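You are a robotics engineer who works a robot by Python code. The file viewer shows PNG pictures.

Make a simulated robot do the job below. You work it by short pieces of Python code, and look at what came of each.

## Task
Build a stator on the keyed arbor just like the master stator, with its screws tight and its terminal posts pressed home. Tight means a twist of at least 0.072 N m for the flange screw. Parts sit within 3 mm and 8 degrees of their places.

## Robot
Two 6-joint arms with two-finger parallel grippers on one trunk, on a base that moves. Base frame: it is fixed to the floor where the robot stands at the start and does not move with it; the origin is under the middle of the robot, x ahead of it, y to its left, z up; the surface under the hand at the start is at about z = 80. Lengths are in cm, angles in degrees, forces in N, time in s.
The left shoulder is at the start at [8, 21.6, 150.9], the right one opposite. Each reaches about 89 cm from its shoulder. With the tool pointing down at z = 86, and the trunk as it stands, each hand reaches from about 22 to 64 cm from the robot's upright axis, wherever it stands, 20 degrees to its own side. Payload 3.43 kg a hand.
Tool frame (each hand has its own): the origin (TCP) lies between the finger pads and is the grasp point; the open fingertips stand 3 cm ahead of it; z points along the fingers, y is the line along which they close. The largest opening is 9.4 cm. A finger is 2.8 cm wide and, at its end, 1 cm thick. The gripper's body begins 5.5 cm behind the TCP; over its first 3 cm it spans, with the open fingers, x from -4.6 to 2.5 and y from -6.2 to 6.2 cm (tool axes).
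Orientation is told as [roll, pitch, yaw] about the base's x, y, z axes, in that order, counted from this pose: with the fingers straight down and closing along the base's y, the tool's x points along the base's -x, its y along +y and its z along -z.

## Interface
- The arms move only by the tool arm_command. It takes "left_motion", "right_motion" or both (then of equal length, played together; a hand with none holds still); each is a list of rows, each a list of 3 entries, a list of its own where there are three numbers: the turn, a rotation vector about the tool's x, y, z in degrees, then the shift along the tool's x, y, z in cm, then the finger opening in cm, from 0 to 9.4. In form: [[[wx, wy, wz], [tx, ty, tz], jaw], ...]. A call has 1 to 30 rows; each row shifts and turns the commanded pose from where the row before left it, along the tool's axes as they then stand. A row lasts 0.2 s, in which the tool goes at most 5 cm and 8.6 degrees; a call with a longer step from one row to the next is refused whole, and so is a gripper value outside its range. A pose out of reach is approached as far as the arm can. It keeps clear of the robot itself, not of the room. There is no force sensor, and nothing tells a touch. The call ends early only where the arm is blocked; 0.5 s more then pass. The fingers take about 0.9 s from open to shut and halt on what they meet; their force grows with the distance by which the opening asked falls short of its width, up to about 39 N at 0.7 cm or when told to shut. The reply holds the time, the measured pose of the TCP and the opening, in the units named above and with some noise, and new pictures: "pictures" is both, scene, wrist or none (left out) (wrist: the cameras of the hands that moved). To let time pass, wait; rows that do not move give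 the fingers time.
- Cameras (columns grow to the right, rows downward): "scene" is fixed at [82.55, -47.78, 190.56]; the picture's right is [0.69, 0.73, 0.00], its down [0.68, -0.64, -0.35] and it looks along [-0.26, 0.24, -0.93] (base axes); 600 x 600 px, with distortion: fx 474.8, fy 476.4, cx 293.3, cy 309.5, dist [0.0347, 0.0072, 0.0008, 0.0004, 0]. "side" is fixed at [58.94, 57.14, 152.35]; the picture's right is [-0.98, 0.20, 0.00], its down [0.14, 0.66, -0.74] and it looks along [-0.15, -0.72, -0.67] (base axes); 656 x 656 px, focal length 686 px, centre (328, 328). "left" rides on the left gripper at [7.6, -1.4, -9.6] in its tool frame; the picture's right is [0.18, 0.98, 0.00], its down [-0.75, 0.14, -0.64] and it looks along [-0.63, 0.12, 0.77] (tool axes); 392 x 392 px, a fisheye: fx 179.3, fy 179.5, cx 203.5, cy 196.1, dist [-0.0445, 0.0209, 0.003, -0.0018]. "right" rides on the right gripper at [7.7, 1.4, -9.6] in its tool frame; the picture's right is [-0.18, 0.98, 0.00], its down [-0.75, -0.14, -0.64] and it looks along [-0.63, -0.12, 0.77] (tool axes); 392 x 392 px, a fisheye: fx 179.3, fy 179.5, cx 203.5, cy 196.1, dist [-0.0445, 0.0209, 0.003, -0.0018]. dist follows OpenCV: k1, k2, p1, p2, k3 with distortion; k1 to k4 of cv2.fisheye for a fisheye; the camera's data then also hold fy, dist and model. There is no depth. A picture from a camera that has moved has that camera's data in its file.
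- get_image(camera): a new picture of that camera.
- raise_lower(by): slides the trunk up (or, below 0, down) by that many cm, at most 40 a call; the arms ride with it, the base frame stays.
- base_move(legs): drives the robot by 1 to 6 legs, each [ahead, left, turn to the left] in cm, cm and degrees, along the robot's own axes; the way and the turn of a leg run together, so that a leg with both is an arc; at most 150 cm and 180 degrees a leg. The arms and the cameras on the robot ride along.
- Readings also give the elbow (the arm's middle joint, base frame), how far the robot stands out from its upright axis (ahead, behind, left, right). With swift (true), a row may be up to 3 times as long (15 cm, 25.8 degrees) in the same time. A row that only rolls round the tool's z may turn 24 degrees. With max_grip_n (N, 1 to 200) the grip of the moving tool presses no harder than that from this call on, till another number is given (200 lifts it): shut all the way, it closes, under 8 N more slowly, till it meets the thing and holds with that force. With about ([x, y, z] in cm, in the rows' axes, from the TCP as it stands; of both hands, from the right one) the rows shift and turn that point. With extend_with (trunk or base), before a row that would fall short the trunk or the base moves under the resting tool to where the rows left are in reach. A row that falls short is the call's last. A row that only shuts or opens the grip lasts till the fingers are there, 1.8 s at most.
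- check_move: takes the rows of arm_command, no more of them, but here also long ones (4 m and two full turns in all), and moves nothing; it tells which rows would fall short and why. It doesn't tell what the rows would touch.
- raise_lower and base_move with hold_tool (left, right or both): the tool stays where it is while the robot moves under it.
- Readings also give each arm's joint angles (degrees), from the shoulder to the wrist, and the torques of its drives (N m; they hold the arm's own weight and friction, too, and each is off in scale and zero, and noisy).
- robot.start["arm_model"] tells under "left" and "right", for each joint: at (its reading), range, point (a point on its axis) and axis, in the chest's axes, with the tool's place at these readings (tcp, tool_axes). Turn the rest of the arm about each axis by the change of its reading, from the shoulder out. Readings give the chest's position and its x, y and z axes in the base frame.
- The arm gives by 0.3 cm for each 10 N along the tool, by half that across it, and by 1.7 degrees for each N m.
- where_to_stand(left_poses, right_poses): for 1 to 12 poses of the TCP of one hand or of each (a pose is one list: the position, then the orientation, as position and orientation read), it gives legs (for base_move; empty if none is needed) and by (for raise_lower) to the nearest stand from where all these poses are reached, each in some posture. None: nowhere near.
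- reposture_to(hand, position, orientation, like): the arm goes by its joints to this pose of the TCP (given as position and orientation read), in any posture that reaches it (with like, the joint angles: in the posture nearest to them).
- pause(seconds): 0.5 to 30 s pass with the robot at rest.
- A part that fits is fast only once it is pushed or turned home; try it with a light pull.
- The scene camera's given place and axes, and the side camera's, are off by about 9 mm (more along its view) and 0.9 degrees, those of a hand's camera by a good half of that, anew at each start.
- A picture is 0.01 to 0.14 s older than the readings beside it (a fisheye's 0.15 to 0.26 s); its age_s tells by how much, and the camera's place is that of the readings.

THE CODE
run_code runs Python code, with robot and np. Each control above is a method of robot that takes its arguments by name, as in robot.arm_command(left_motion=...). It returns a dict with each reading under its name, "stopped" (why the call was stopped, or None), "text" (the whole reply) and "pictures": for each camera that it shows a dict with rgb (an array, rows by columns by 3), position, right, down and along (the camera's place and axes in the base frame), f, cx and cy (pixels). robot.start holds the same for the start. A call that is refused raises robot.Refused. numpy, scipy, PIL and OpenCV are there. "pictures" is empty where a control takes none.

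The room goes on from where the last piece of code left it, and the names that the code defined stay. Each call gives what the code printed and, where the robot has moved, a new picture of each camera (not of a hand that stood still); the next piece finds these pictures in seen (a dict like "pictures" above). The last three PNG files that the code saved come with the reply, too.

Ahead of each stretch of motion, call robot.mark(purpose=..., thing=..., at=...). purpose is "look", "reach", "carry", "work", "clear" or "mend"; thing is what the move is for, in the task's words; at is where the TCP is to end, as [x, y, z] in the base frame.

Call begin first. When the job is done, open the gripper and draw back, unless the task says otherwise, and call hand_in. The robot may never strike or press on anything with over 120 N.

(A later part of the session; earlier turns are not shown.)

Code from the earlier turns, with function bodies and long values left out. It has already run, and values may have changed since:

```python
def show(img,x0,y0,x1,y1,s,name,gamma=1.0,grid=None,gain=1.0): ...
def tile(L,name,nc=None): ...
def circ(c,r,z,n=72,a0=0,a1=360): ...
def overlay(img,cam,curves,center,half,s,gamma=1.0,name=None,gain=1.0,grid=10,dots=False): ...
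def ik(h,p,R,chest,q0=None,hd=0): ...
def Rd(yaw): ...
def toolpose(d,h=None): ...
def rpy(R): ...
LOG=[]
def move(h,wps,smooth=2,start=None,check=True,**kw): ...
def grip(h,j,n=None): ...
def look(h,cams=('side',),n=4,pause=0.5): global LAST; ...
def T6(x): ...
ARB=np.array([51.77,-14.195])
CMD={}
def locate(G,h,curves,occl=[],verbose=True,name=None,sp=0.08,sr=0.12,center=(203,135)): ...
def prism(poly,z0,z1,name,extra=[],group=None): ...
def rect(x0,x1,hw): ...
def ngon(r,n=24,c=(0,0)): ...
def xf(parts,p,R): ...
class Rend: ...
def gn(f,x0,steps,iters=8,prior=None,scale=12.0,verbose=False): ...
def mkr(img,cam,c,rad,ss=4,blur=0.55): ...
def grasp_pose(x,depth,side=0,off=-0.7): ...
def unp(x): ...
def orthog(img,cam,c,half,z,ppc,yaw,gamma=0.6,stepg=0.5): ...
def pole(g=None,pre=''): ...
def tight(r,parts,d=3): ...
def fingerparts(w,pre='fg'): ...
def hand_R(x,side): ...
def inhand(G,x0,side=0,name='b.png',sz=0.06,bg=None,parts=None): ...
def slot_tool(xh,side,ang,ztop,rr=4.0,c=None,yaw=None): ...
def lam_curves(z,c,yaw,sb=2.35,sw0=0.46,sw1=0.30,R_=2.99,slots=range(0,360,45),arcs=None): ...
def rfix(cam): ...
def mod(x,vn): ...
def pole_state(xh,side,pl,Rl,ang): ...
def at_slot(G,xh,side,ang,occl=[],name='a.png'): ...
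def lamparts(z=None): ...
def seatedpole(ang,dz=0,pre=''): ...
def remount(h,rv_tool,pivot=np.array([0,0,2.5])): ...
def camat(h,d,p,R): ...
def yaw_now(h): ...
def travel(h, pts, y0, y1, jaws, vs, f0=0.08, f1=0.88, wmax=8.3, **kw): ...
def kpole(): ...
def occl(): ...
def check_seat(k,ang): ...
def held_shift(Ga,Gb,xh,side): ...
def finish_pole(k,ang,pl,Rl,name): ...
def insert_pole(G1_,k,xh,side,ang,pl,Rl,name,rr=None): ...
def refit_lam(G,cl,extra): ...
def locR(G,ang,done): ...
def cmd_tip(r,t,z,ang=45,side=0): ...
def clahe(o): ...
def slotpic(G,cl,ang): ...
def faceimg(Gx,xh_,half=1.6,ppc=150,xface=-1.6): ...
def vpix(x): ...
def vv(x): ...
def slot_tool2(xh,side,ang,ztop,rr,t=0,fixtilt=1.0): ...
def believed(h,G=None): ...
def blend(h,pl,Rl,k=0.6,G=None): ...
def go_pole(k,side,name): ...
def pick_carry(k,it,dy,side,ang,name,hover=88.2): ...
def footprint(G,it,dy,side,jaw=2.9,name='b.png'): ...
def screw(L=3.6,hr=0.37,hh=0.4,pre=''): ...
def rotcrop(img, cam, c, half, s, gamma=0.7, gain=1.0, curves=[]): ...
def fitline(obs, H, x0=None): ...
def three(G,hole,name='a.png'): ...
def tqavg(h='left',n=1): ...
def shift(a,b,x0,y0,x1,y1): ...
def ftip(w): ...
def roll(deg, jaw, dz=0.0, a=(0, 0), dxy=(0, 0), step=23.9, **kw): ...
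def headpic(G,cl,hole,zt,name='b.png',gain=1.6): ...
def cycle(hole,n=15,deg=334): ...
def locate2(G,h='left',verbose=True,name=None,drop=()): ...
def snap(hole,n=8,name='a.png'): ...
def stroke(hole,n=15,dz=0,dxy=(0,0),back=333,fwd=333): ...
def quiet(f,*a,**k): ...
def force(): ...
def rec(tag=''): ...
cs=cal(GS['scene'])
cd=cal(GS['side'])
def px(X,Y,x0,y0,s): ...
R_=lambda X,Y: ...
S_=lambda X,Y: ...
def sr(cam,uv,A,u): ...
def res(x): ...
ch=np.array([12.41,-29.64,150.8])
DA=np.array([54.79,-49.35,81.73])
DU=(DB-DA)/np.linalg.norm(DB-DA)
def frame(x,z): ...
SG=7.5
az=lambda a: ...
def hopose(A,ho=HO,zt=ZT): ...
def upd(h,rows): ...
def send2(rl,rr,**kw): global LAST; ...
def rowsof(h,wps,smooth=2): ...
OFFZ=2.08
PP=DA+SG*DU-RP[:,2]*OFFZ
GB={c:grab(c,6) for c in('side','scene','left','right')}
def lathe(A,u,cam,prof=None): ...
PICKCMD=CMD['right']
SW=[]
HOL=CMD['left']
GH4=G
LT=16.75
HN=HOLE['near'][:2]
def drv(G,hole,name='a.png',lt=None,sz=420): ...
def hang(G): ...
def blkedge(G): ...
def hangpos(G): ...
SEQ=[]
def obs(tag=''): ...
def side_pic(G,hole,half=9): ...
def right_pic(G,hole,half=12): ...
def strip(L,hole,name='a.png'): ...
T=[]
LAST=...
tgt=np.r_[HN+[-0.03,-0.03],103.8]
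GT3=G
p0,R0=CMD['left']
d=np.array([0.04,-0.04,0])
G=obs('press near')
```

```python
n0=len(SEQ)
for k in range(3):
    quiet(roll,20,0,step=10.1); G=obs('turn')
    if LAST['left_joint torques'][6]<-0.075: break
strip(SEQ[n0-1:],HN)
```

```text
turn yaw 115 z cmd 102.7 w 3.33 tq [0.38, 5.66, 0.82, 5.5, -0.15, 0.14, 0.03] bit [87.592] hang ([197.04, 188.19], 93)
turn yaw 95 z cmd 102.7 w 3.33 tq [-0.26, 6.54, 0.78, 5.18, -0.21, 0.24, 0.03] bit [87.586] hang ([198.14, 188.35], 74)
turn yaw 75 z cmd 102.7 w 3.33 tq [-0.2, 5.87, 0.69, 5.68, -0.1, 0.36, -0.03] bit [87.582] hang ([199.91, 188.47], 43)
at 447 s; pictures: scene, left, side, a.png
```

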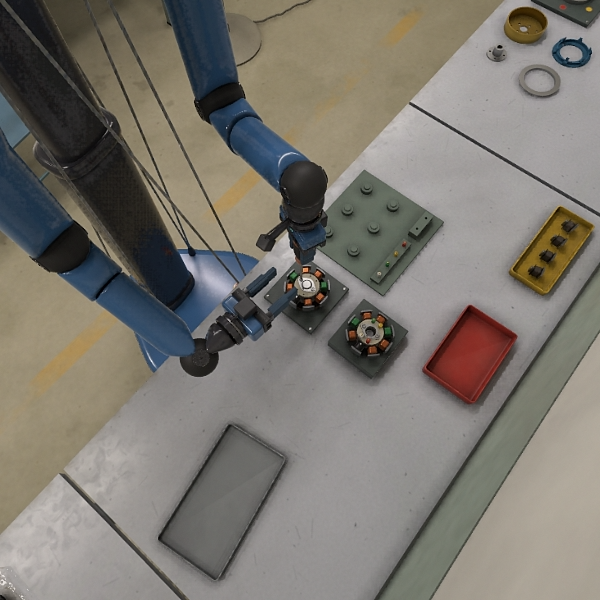

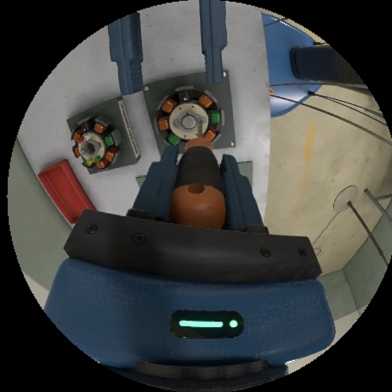

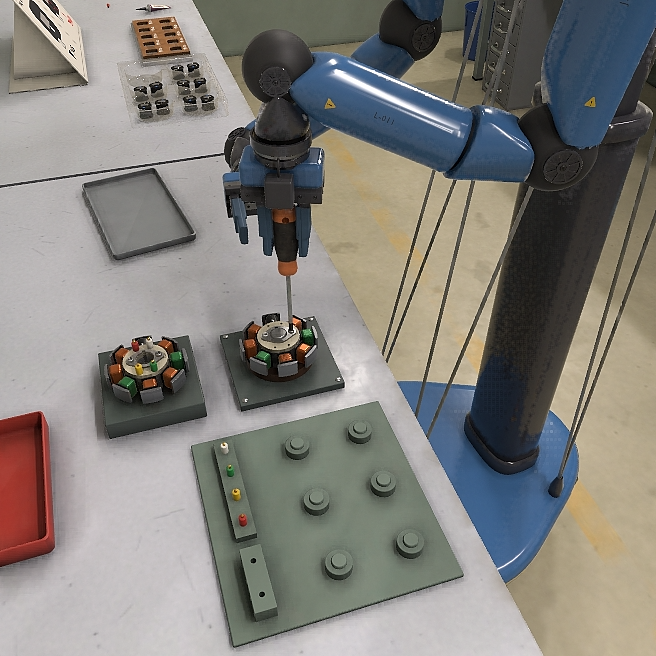

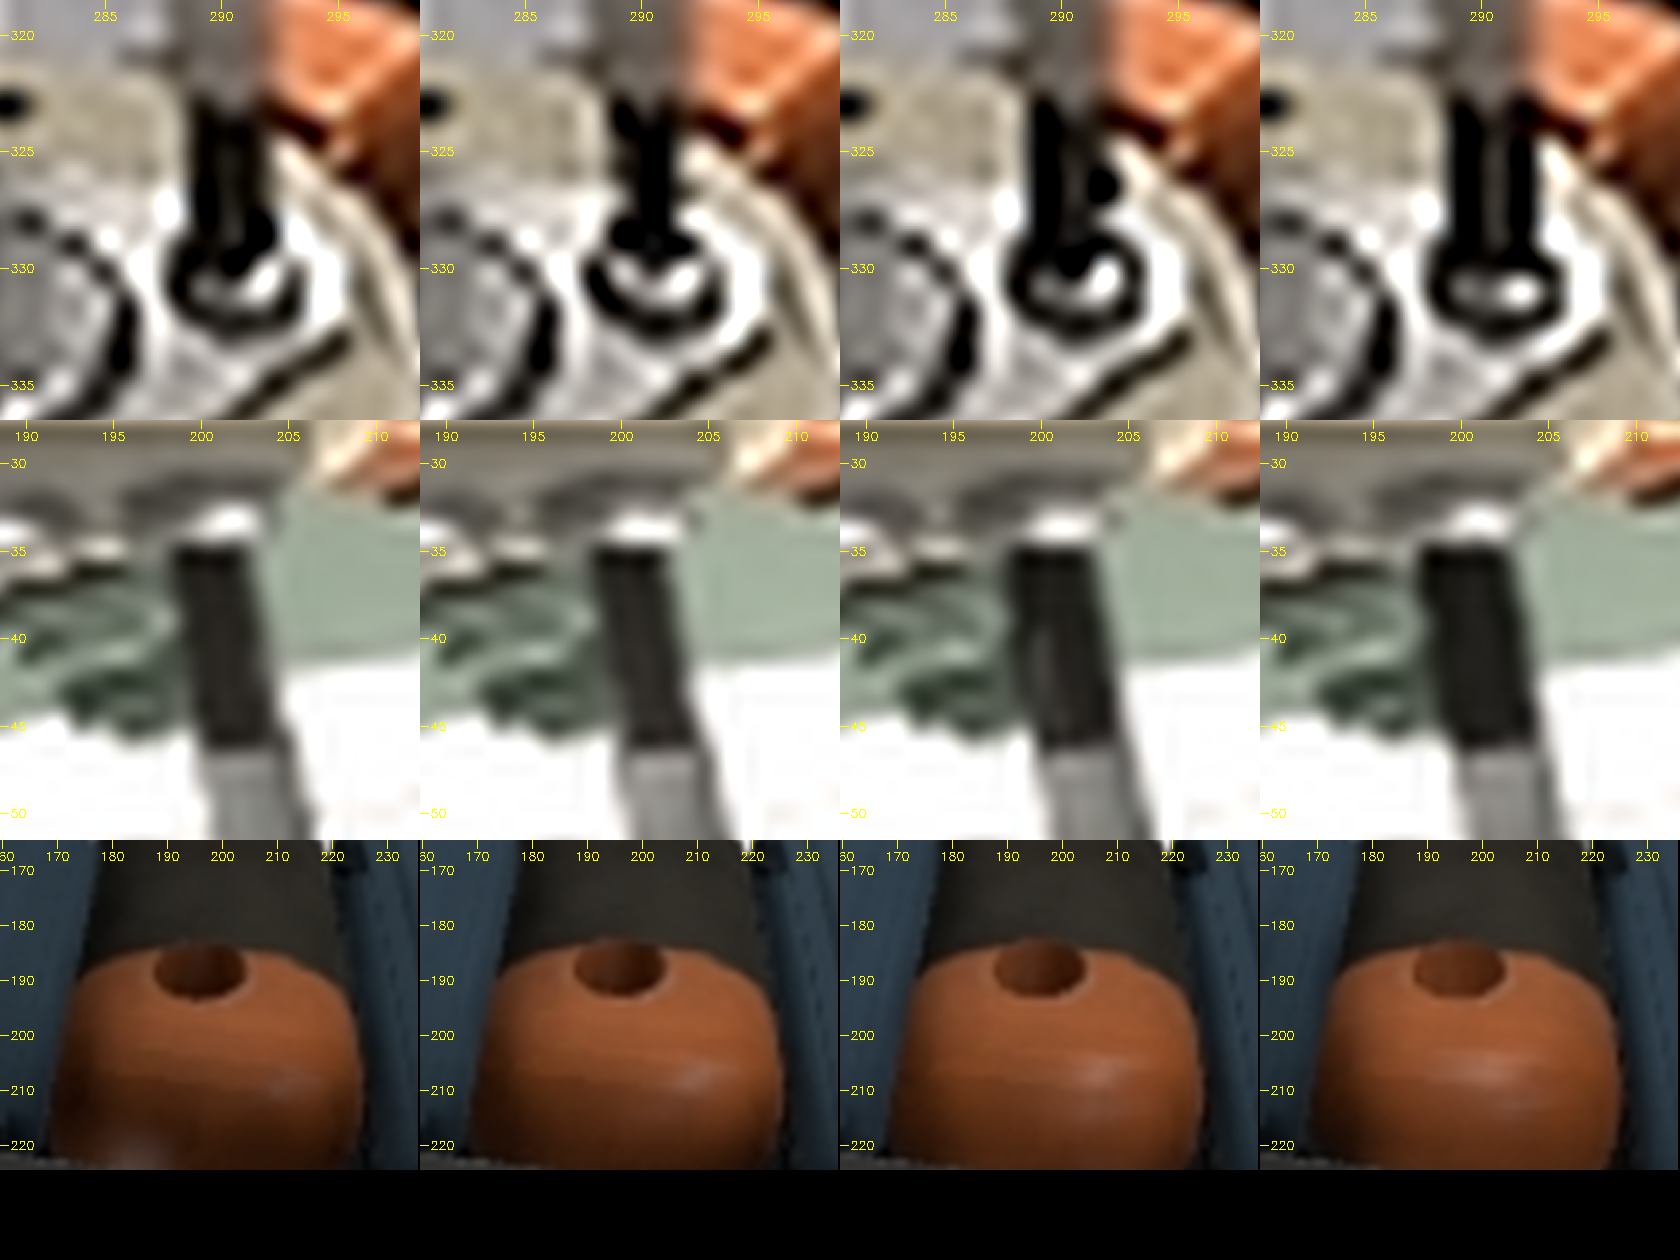

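```python
n0=len(SEQ)
for k in range(8):
    if yaw_now('left')<-152: break
    quiet(roll,30,0,dz=0.005,step=15.1); G=obs('turn')
    if LAST['left_joint torques'][6]<-0.06: break
strip(SEQ[n0:][-4:],HN)
```

```text
turn yaw 45 z cmd 102.7 w 3.33 tq [-0.1, 7.13, 0.69, 5.87, -0.15, 0.43, -0.04] bit [87.479] hang None
turn yaw 15 z cmd 102.69 w 3.33 tq [-0.51, 7.29, 0.87, 5.89, -0.13, 0.14, -0.13] bit [87.482] hang ([193.07, 190.53], 59)
at 448 s; pictures: scene, left, side, a.png
```

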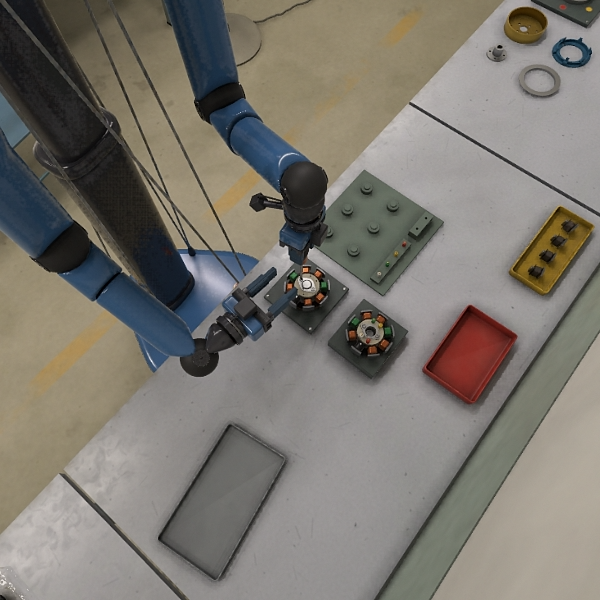

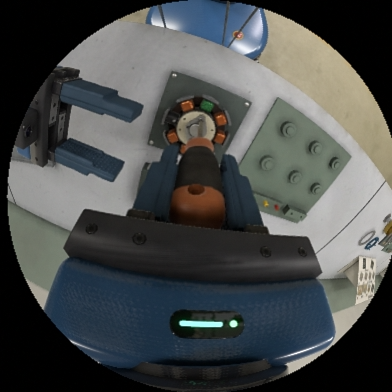

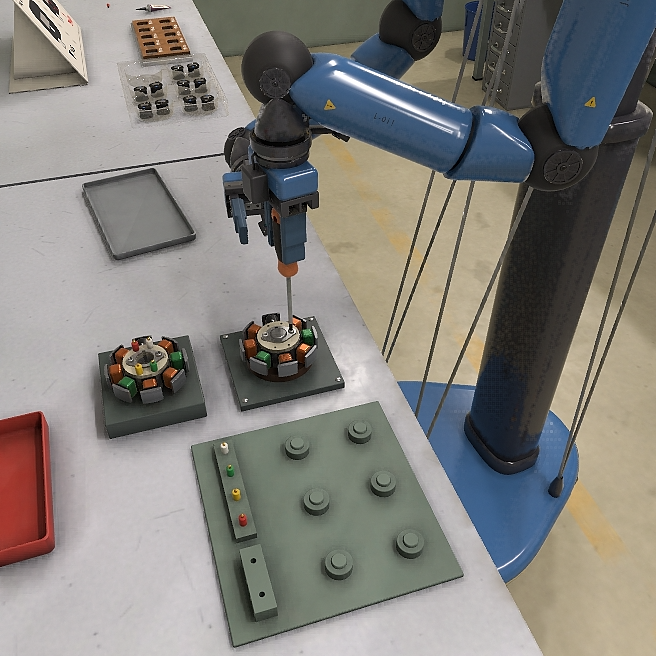

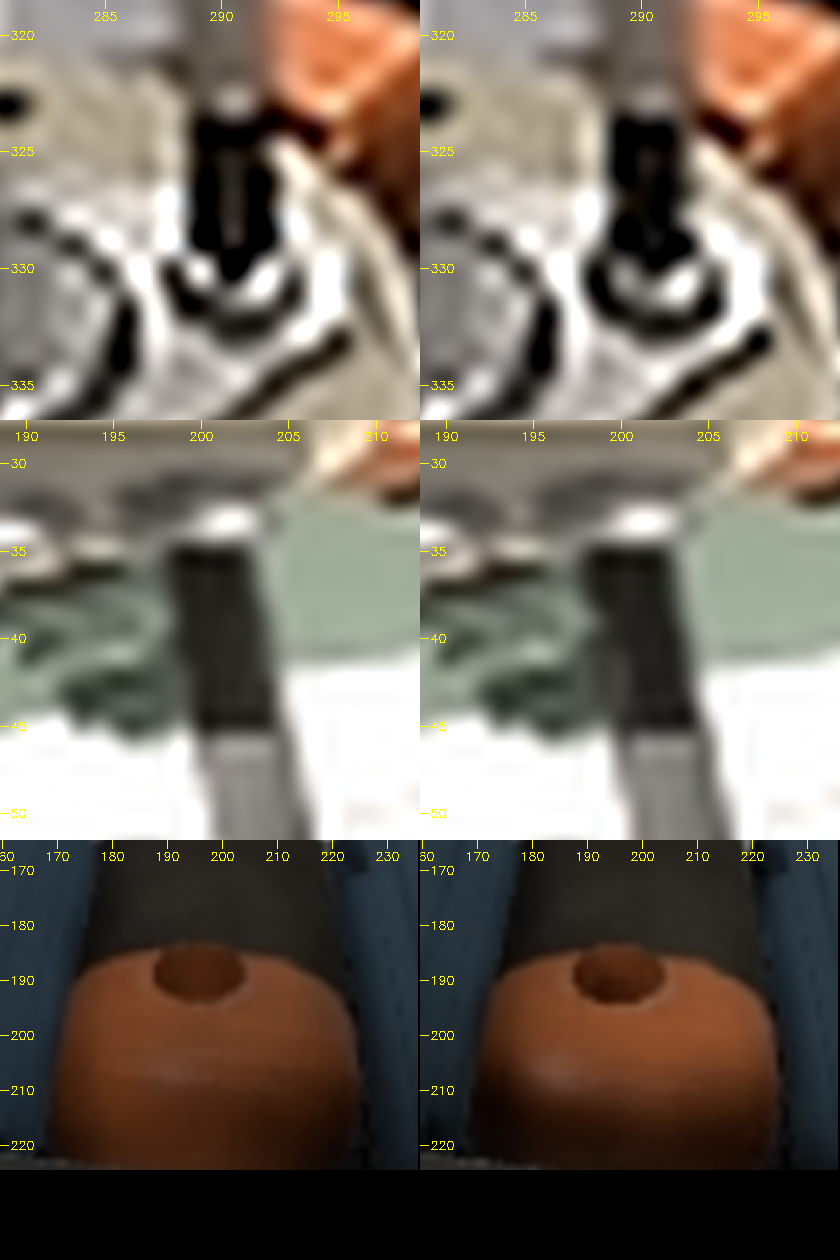

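```python
T=[]
for i in range(4):
    LAST=robot.pause(seconds=0.5); T.append(LAST['left_joint torques']); print(LAST['time'],LAST['left_joint torques'],LAST['left_joint angles'],LAST['left_orientation'])
print(np.mean(T,0).round(3))
```

```text
448.6 [0.09, 6.72, 0.74, 6.04, 0.06, 0.29, -0.13] [-24.2, 1.1, 0.0, 111.2, 0.2, -112.5, 27.5] [-0.1, 0.3, 15.4]
449.1 [-0.17, 6.86, 0.73, 6.05, 0.03, 0.27, -0.11] [-24.2, 1.1, 0.0, 111.2, 0.2, -112.5, 27.5] [-0.2, 0.2, 15.2]
449.6 [-0.12, 6.73, 0.92, 6.09, -0.03, 0.27, -0.11] [-24.2, 1.1, 0.0, 111.2, 0.2, -112.5, 27.5] [-0.2, 0.2, 15.2]
450.1 [-0.12, 6.75, 0.61, 5.93, 0.04, 0.26, -0.11] [-24.2, 1.1, 0.0, 111.2, 0.2, -112.5, 27.5] [-0.2, 0.2, 15.2]
[-0.08   6.765  0.75   6.028  0.025  0.272 -0.115]
at 450 s; pictures: scene, side
```

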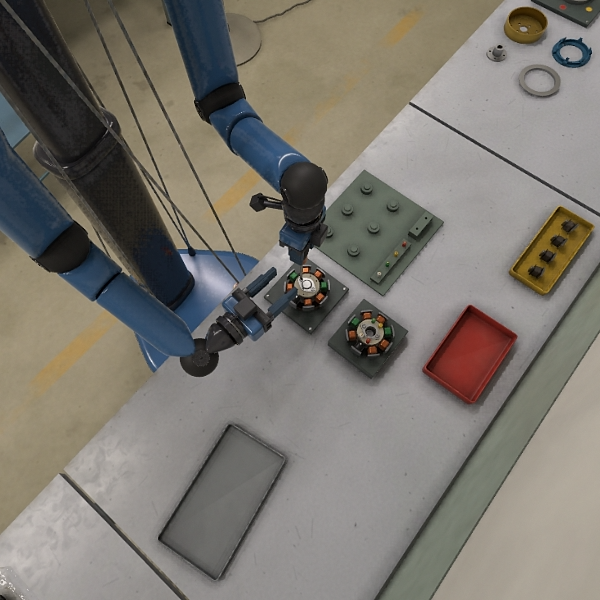

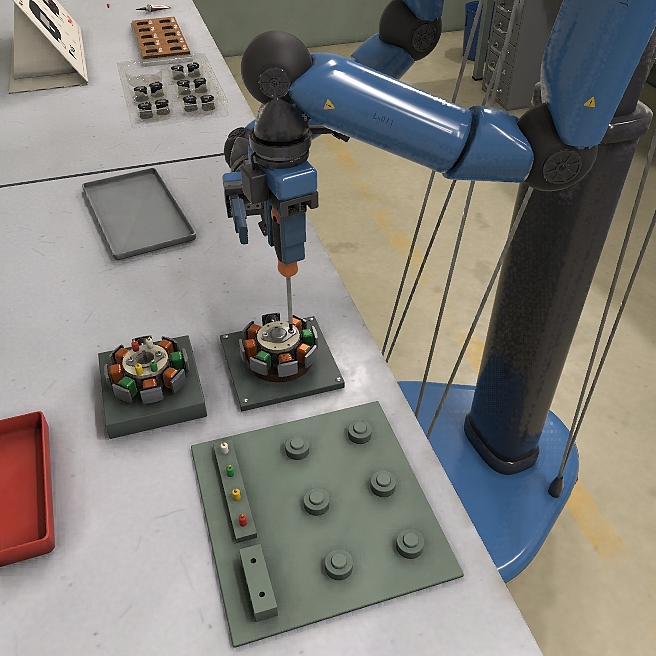

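```python
p0,R0=CMD['left']; ph_,Rh_=HOL
robot.mark(purpose='carry',thing='screwdriver',at=ph_.tolist())
move('left',[(p0+[0,0,0.6],R0,0,0.3),(np.r_[p0[:2],103.9],R0,0,0.65),(np.r_[ph_[0],-17.3,103.9],Rd(75),0,1.0,8.5),(ph_+[0,1.5,0.05],Rd(90),0,1.4,8.5),(ph_,Rh_,0,1.0)],smooth=2,start=CMD['left'],max_grip_n=14)
G=look('left',('side','scene','right'),n=6,pause=0); GH5=G
def cmp(a,b,c,box,s): return [show(g[c]['avg'],*box,s,None,grid=10,gain=1.3) for g in(a,b)]
tile(cmp(GH4,G,'right',(140,20,270,240),3.5)+cmp(GH4,G,'side',(225,165,305,305),5.5),'a.png',4)
print(shift(GH4['side']['avg'],G['side']['avg'],258,222,276,300),shift(GH4['right']['avg'],G['right']['avg'],183,150,222,200))
```

```text
t 453.8 left pose [ 51.893 -21.387 103.624] [ 0.11  0.22 90.04] read [51.81, -21.46, 103.61] [0.1, 0.2, 90.0] w 3.35 err [ 0.093  0.113 -0.026]
   q [-33.8, 6.9, 0.0, 105.6, 0.2, -112.5, 112.0] tq [0.1, 9.94, 0.85, 7.94, -0.04, 0.2, 0.0] chest [12.6, -29.68, 150.85]
look t 453.8 left [ 51.893 -21.387 103.624] [ 0.11  0.22 90.04] w 3.35 tq [0.1, 9.94, 0.85, 7.94, -0.04, 0.2, 0.0]
(array([ 0.87, -0.43], dtype=float32), 0.937) (array([ 0.65, -0.89], dtype=float32), 0.97)
at 454 s; pictures: scene, left, side, a.png
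```

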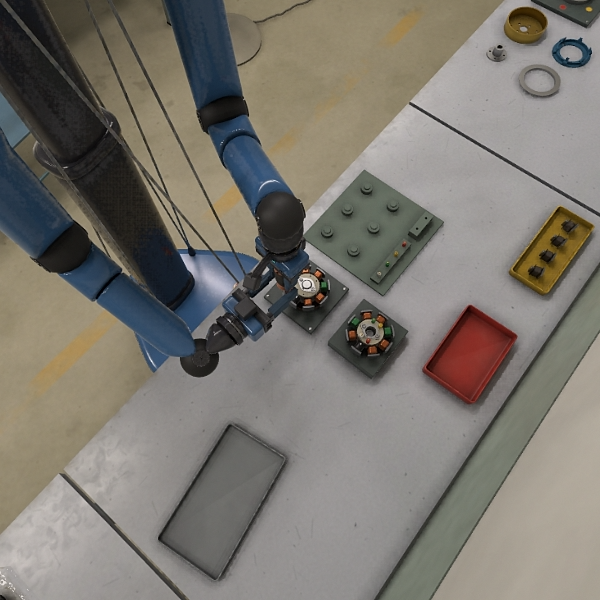

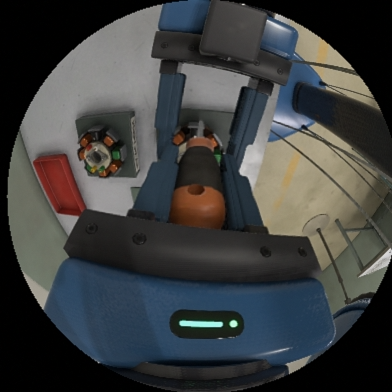

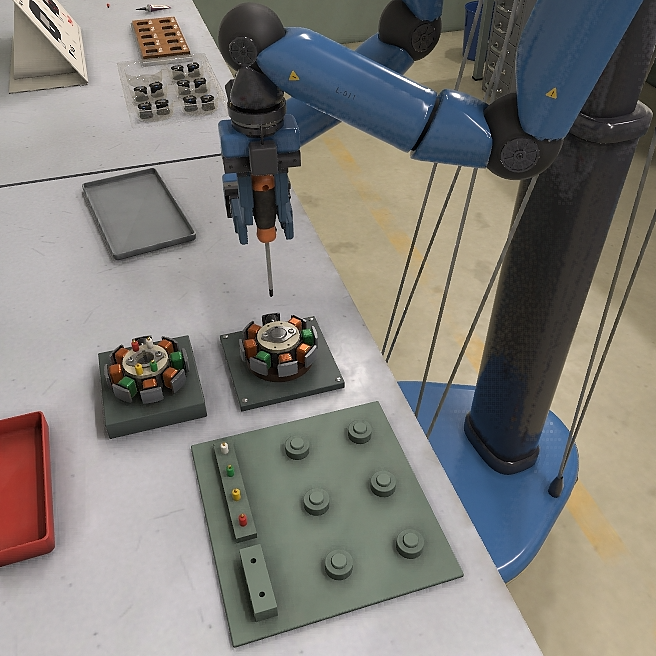

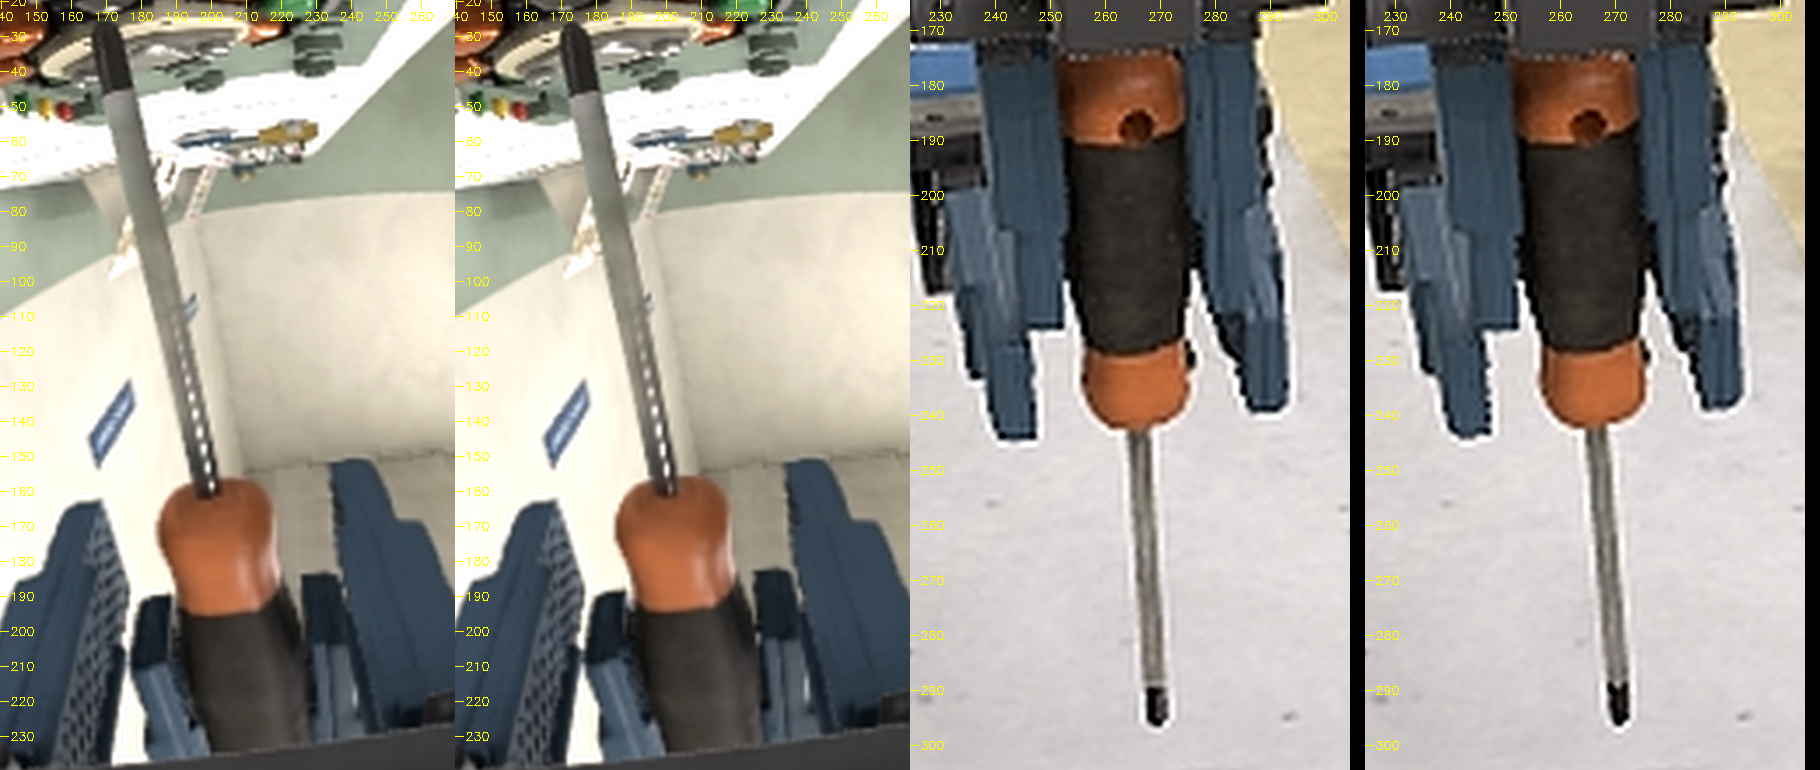

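```python
POST={'white':(61.08,1.52),'green':(60.68,5.07),'yellow':(60.32,8.65),'red':(59.93,12.18)}
for k,v in POST.items():
    print(k,ik('left',np.r_[v,85.2],Rd(6),ch,[0,20,0,60,0,-80,0],hd=12))
print(ik('left',np.r_[ARB[:2],89.4],Rd(6),ch,[0,20,0,60,0,-80,0],hd=12))
```

```text
white (array([ -1.506,  21.71 ,   0.   ,  51.289,   0.   , -73.009,  -4.494]), np.float64(4.176108029408016e-14))
green (array([  2.887,  22.62 ,   0.   ,  49.848,  -0.001, -72.477,  -8.887]), np.float64(2.8052124769742205e-14))
yellow (array([  7.201,  24.337,   0.   ,  47.078,  -0.002, -71.424, -13.2  ]), np.float64(4.692976512389592e-12))
red (array([ 11.324,  26.744,   0.   ,  43.084,  -0.002, -69.836, -17.323]), np.float64(2.549609787313182e-14))
(array([-23.467,   2.347,   0.   ,  85.541,   0.005, -87.899,  17.466]), np.float64(4.05519374422133e-14))
at 454 s; pictures: none, as the robot has not moved
```

```python
robot.mark(purpose='reach',thing='screwdriver',at=CMD['right'][0].tolist())
grip('right',0,28); assert 2.4<LAST['right_width']<2.95
robot.mark(purpose='clear',thing='screwdriver',at=CMD['left'][0].tolist())
grip('left',5.2,14)
p0,R0=CMD['right']; pk,Rk=PICKCMD
wr=[(p0+[0,-2.5,0],R0,0,1.3),(SW[-1][0],SW[-1][1],0,3.1)]+[(p,R,0,9,9) for p,R in SW[-2::-1]]+[(pk+[0,0,5.5],Rk,0,9,9),(pk+[0,0,2.5],Rk,0,3),(pk+[0,0,0.8],Rk,0,1.7)]
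rr=rowsof('right',wr,smooth=1)
p1,R1=CMD['left']; ph1=np.r_[POST['white'],87.5]
wl=[(p1+[0,3.0,0],R1,5.2,1.0),(p1+[1.2,7,-0.3],Rd(80),4.5,1.6,6),(np.r_[58.5,-3.5,95.5],Rd(28),2.6,1.7,6.5),(ph1+[0,0,1.5],Rd(6),2.0,1.5,6),(ph1,Rd(6),2.0,0.8)]
rl=rowsof('left',wl,smooth=2); print(len(rl),len(rr))
robot.mark(purpose='carry',thing='screwdriver back to its place',at=pk.tolist())
send2(rl,rr)
G=look('right',('side','scene','left'),n=8,pause=0.5); GW=G
cr=camat('right',G['right'],G['p'],G['R'])
u=G['R'][:,0]; A=G['p']+G['R']@[-SG,0,OFFZ]; print(A,u,DA,DU)
o=[overlay(G['right']['avg'],cr,[lathe(A,u,cr)],np.array([196,120]),120,3.4),show(G['left']['avg'],130,70,270,210,5.8,None,grid=10)]
for c,cam in(('side',cd),('scene',cs)): o.append(overlay(G[c]['avg'],cam,[lathe(A,u,cam),lathe(DA,DU,cam)],PP,52,8))
tile(o,'a.png',2)
```

```text
t 455.4 right pose [ 51.752 -23.832  98.501] [-152.33  -89.87 -117.52] read [51.81, -23.64, 98.55] [-167.5, -89.9, -102.5] w 2.68 
   q [1.7, -6.2, 0.0, 72.9, 94.1, -80.7, -113.7] tq [0.06, 7.1, -0.11, 5.53, 0.44, -0.45, 0.19] chest [12.58, -29.67, 150.85]
t 456.2 left pose [ 51.876 -21.494 103.645] [-0.02  0.26 90.03] read [51.91, -21.49, 103.59] [0.0, 0.2, 90.0] w 5.22 
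   q [-33.9, 7.0, 0.0, 105.6, 0.2, -112.6, 111.9] tq [0.07, 10.41, 0.93, 7.45, -0.03, 0.05, 0.03] chest [12.59, -29.67, 150.85]
25 27
t 462.0 left pose [60.962  1.401 87.399] [-0.03  0.15  6.02] read [61.03, 1.5, 87.41] [-0.1, 0.0, 6.0] w 2.02 err [-0.118 -0.119 -0.101]
   q [-1.4, 19.6, 0.0, 58.7, 0.1, -78.4, -4.5] tq [-0.05, 13.29, 0.71, 7.5, -0.09, 0.07, 0.05] chest [12.59, -29.68, 150.85]
t 462.0 right pose [ 52.96  -42.078  84.228] [ -0.18  -3.   -76.41] read [53.04, -42.0, 84.32] [-0.1, -3.2, -76.4] w 2.68 err [-0.055 -0.161  0.013]
   q [-4.1, -7.8, 0.0, 86.6, -3.2, -79.1, 93.1] tq [0.39, 7.07, -0.06, 7.12, -0.34, 0.07, 0.23] chest [12.59, -29.68, 150.85]
look t 462.5 right [ 52.946 -42.075  84.246] [ -0.15  -2.99 -76.39] w 2.68 tq [-0.27, 7.1, -0.02, 6.82, -0.38, 0.0, 0.25]
[ 54.728 -49.462  82.56 ] [-0.235  0.971 -0.052] [ 54.79 -49.35  81.73] [-0.236  0.97  -0.052]
at 462 s; pictures: scene, right, left, side, a.png
```

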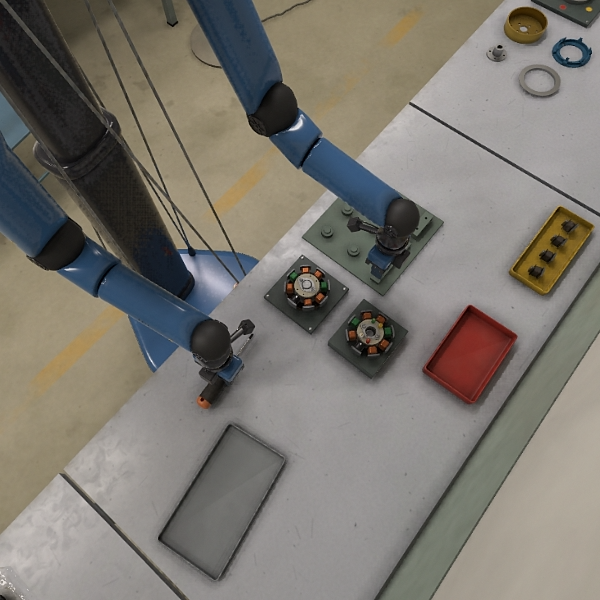

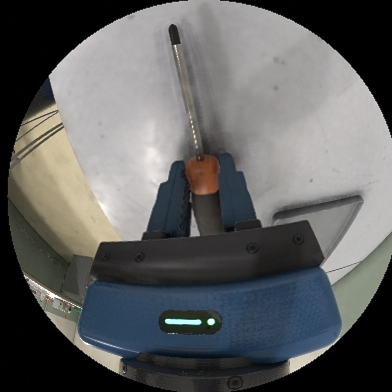

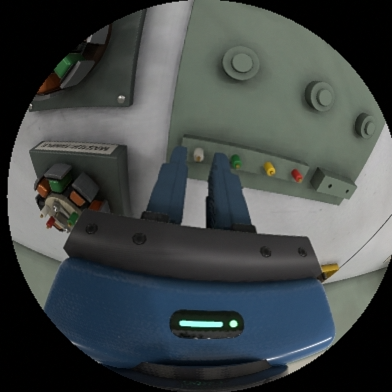

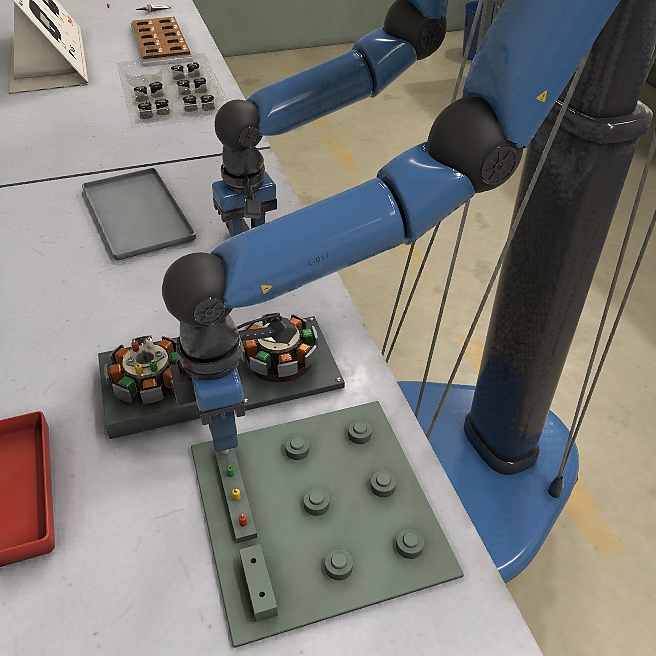

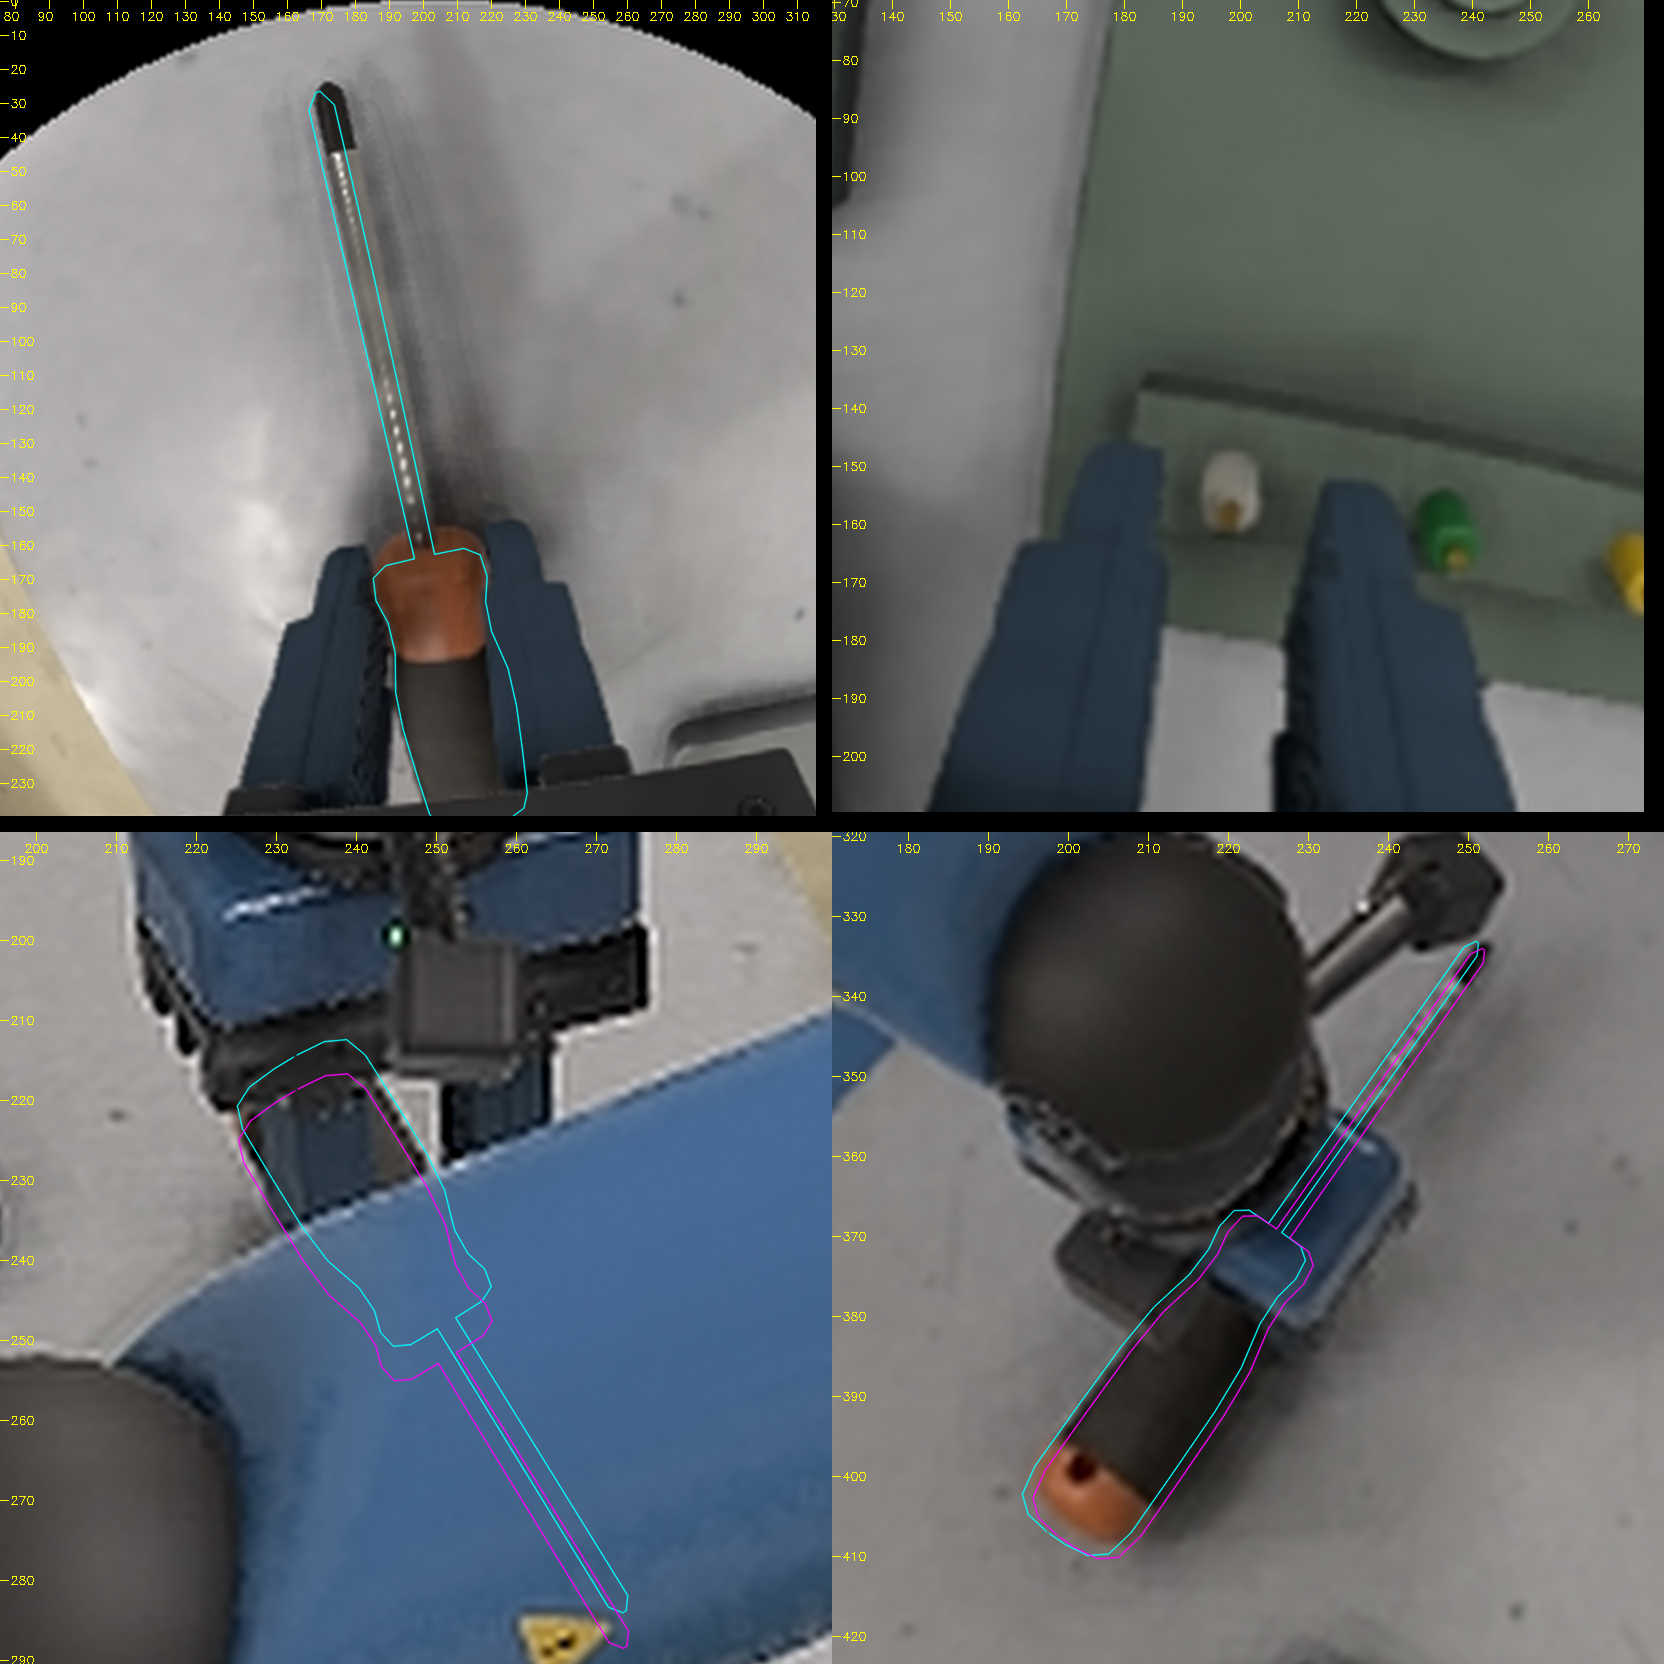

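```python
pL,RL=toolpose(GW['left']); cl=camat('left',GW['left'],pL,RL); print(pL,rpy(RL),LAST['left_position'])
def postc(c,z0,r=0.375,h=1.2,hp=1.67,rp=0.14): return [circ(c,r,z0),circ(c,r,z0+h),circ(c,rp,z0+hp)]
o=[]
for k,v in POST.items():
    cen=np.r_[v,82.5]; o.append(overlay(GW['left']['avg'],cl,[],cen,12,17,gain=1.6,grid=5))
for k,v in POST.items():
    cen=np.r_[v,82.5]; o.append(overlay(GW['left']['avg'],cl,postc(v,81.68),cen,12,17,gain=1.6,grid=5))
for k,v in POST.items():
    cen=np.r_[v,82.5]; o.append(overlay(GB['side']['avg'],cd,[],cen,12,17,grid=5))
for k,v in POST.items():
    cen=np.r_[v,82.5]; o.append(overlay(GB['side']['avg'],cd,postc(v,81.68),cen,12,17,grid=5))
tile(o,'a.png',4)
```

```text
[60.959  1.399 87.396] [-0.043  0.174  6.026] [61.02, 1.5, 87.4]
at 462 s; pictures: a.png
```

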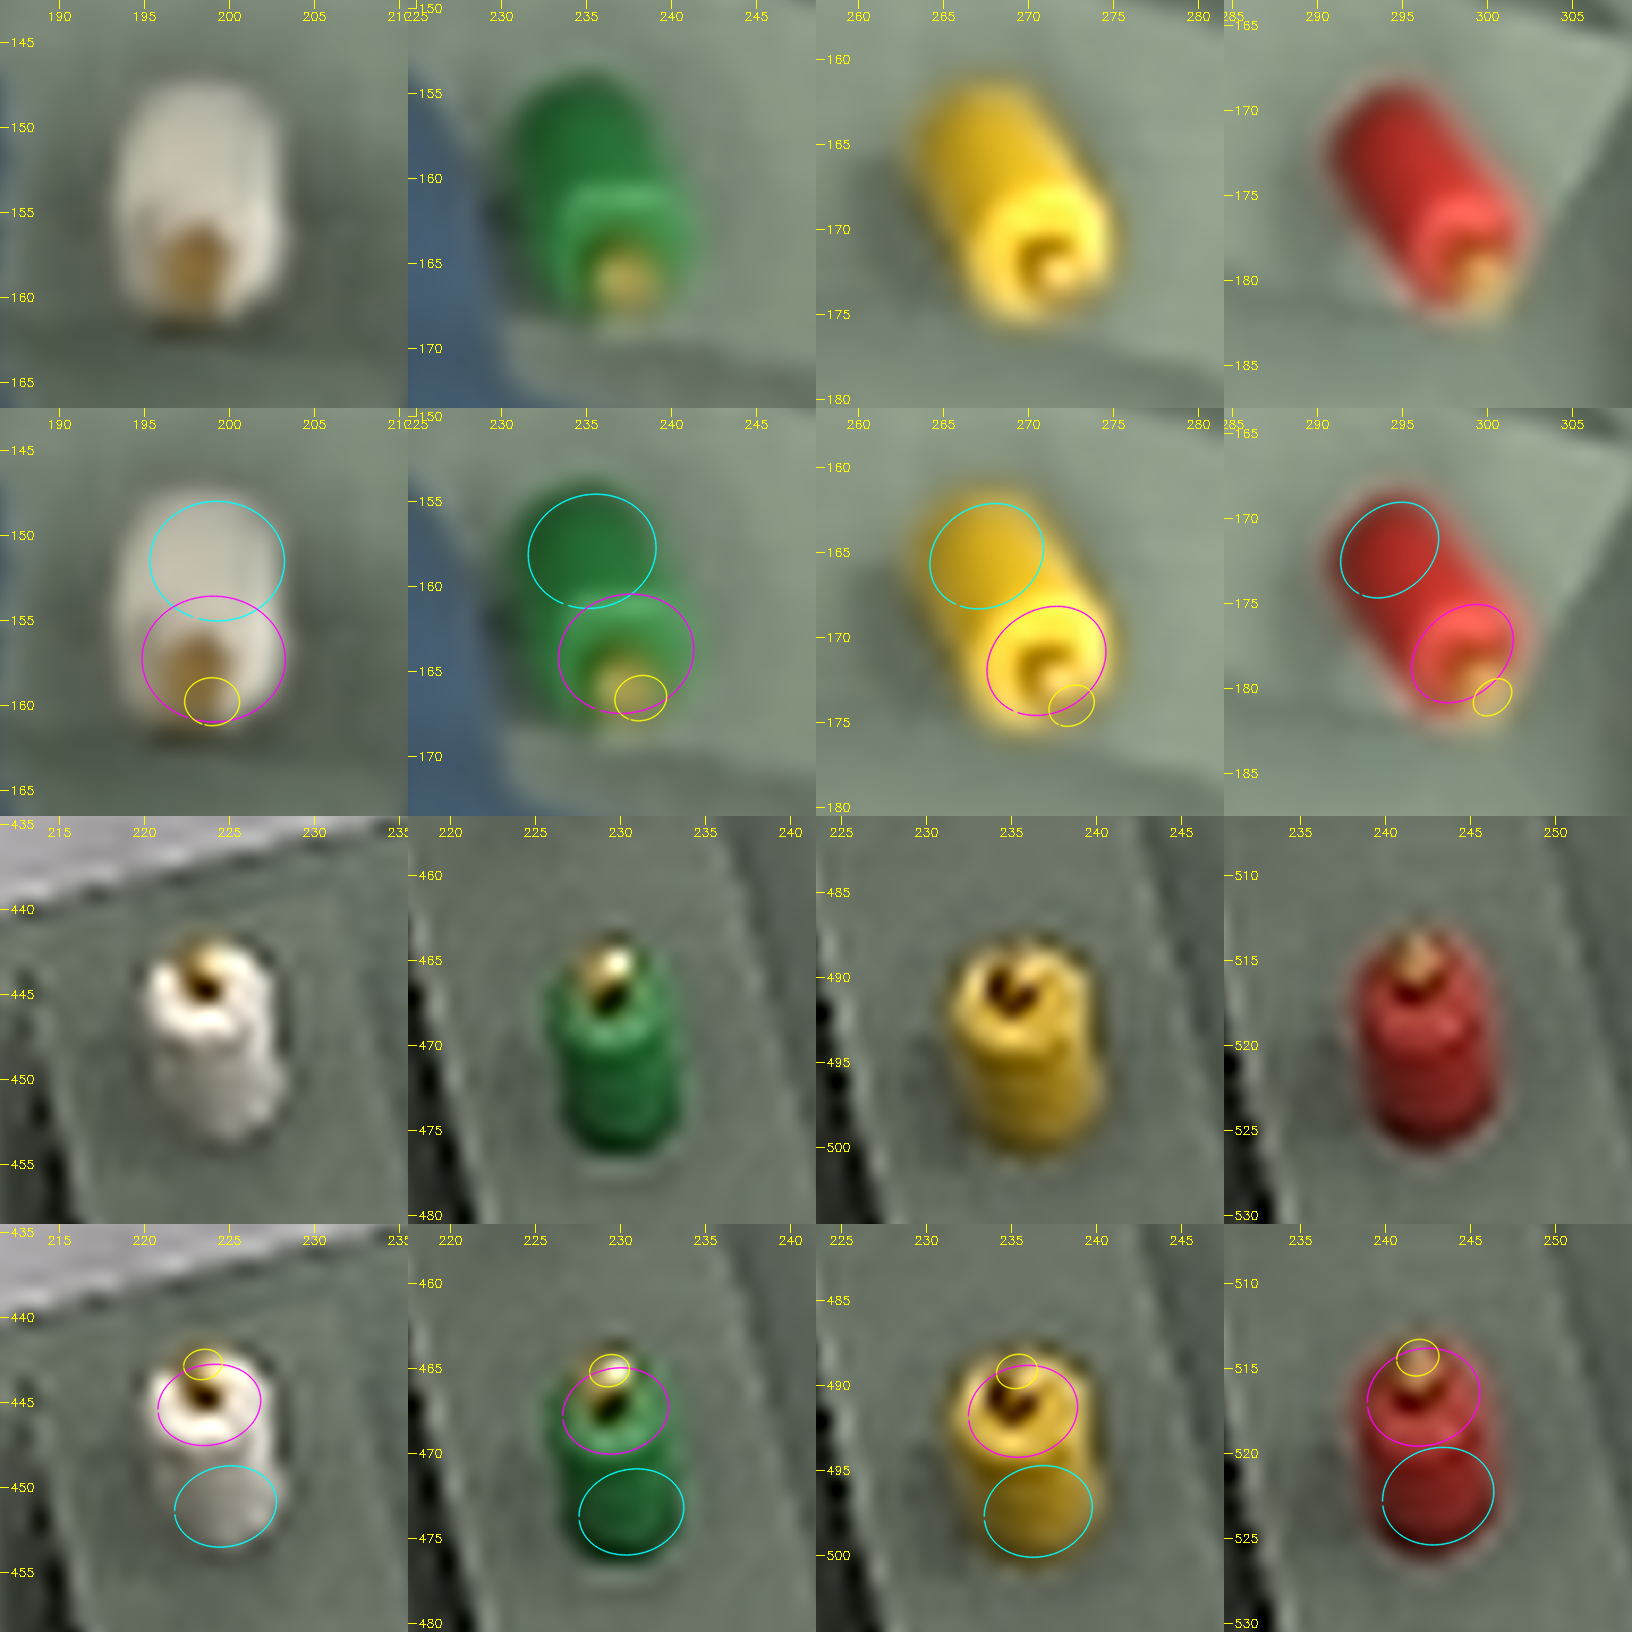

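```python
ZP=85.23
pk,Rk=PICKCMD; p1,R1=CMD['left']; pg=np.array([p1[0]+0.1,p1[1]+0.0,ZP+0.08])
robot.mark(purpose='reach',thing='white terminal post',at=pg.tolist())
send2(rowsof('left',[(pg,R1,2.0,0.9)],smooth=1),rowsof('right',[(pk+[0,0.03,0.03],Rk,0,0.3)],smooth=1))
G=look('left',('side',),n=6,pause=0); GP0=G
cl=camat('left',G['left'],G['p'],G['R'])
def postc(c,z0,r=0.44,h=1.2,hp=1.55,rp=0.15): return [circ(c,r,z0),circ(c,r,z0+h),circ(c,rp,z0+hp)]
tile([overlay(G['left']['avg'],cl,[],np.array([198,160]),22,12,gain=1.8,grid=5),overlay(G['left']['avg'],cl,postc(POST['white'],81.68),np.array([198,160]),22,12,gain=1.8,grid=5),overlay(G['side']['avg'],cd,postc(POST['white'],81.68),np.r_[POST['white'],82.5],22,12,grid=5)],'a.png')
```

```text
t 463.6 left pose [61.26   1.511 85.225] [-0.08  0.17  6.01] read [61.13, 1.53, 85.11] [-0.1, 0.0, 6.0] w 2.02 err [ 0.08  -0.009 -0.085]
   q [-1.4, 21.8, 0.0, 51.0, 0.1, -73.0, -4.5] tq [0.32, 14.01, 0.64, 7.24, -0.09, 0.15, 0.01] chest [12.55, -29.64, 150.85]
t 463.6 right pose [ 53.06  -41.953  83.5  ] [ -0.19  -3.29 -76.34] read [53.02, -42.03, 83.54] [0.0, -3.3, -76.4] w 2.68 err [ 0.044 -0.066  0.055]
   q [-4.3, -7.4, 0.0, 84.8, -3.4, -77.7, 93.4] tq [-0.16, 7.14, -0.05, 6.05, -0.36, 0.12, 0.19] chest [12.55, -29.64, 150.85]
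look t 463.6 left [61.26   1.511 85.225] [-0.08  0.17  6.01] w 2.02 tq [0.32, 14.01, 0.64, 7.24, -0.09, 0.15, 0.01]
at 464 s; pictures: scene, right, left, side, a.png
```

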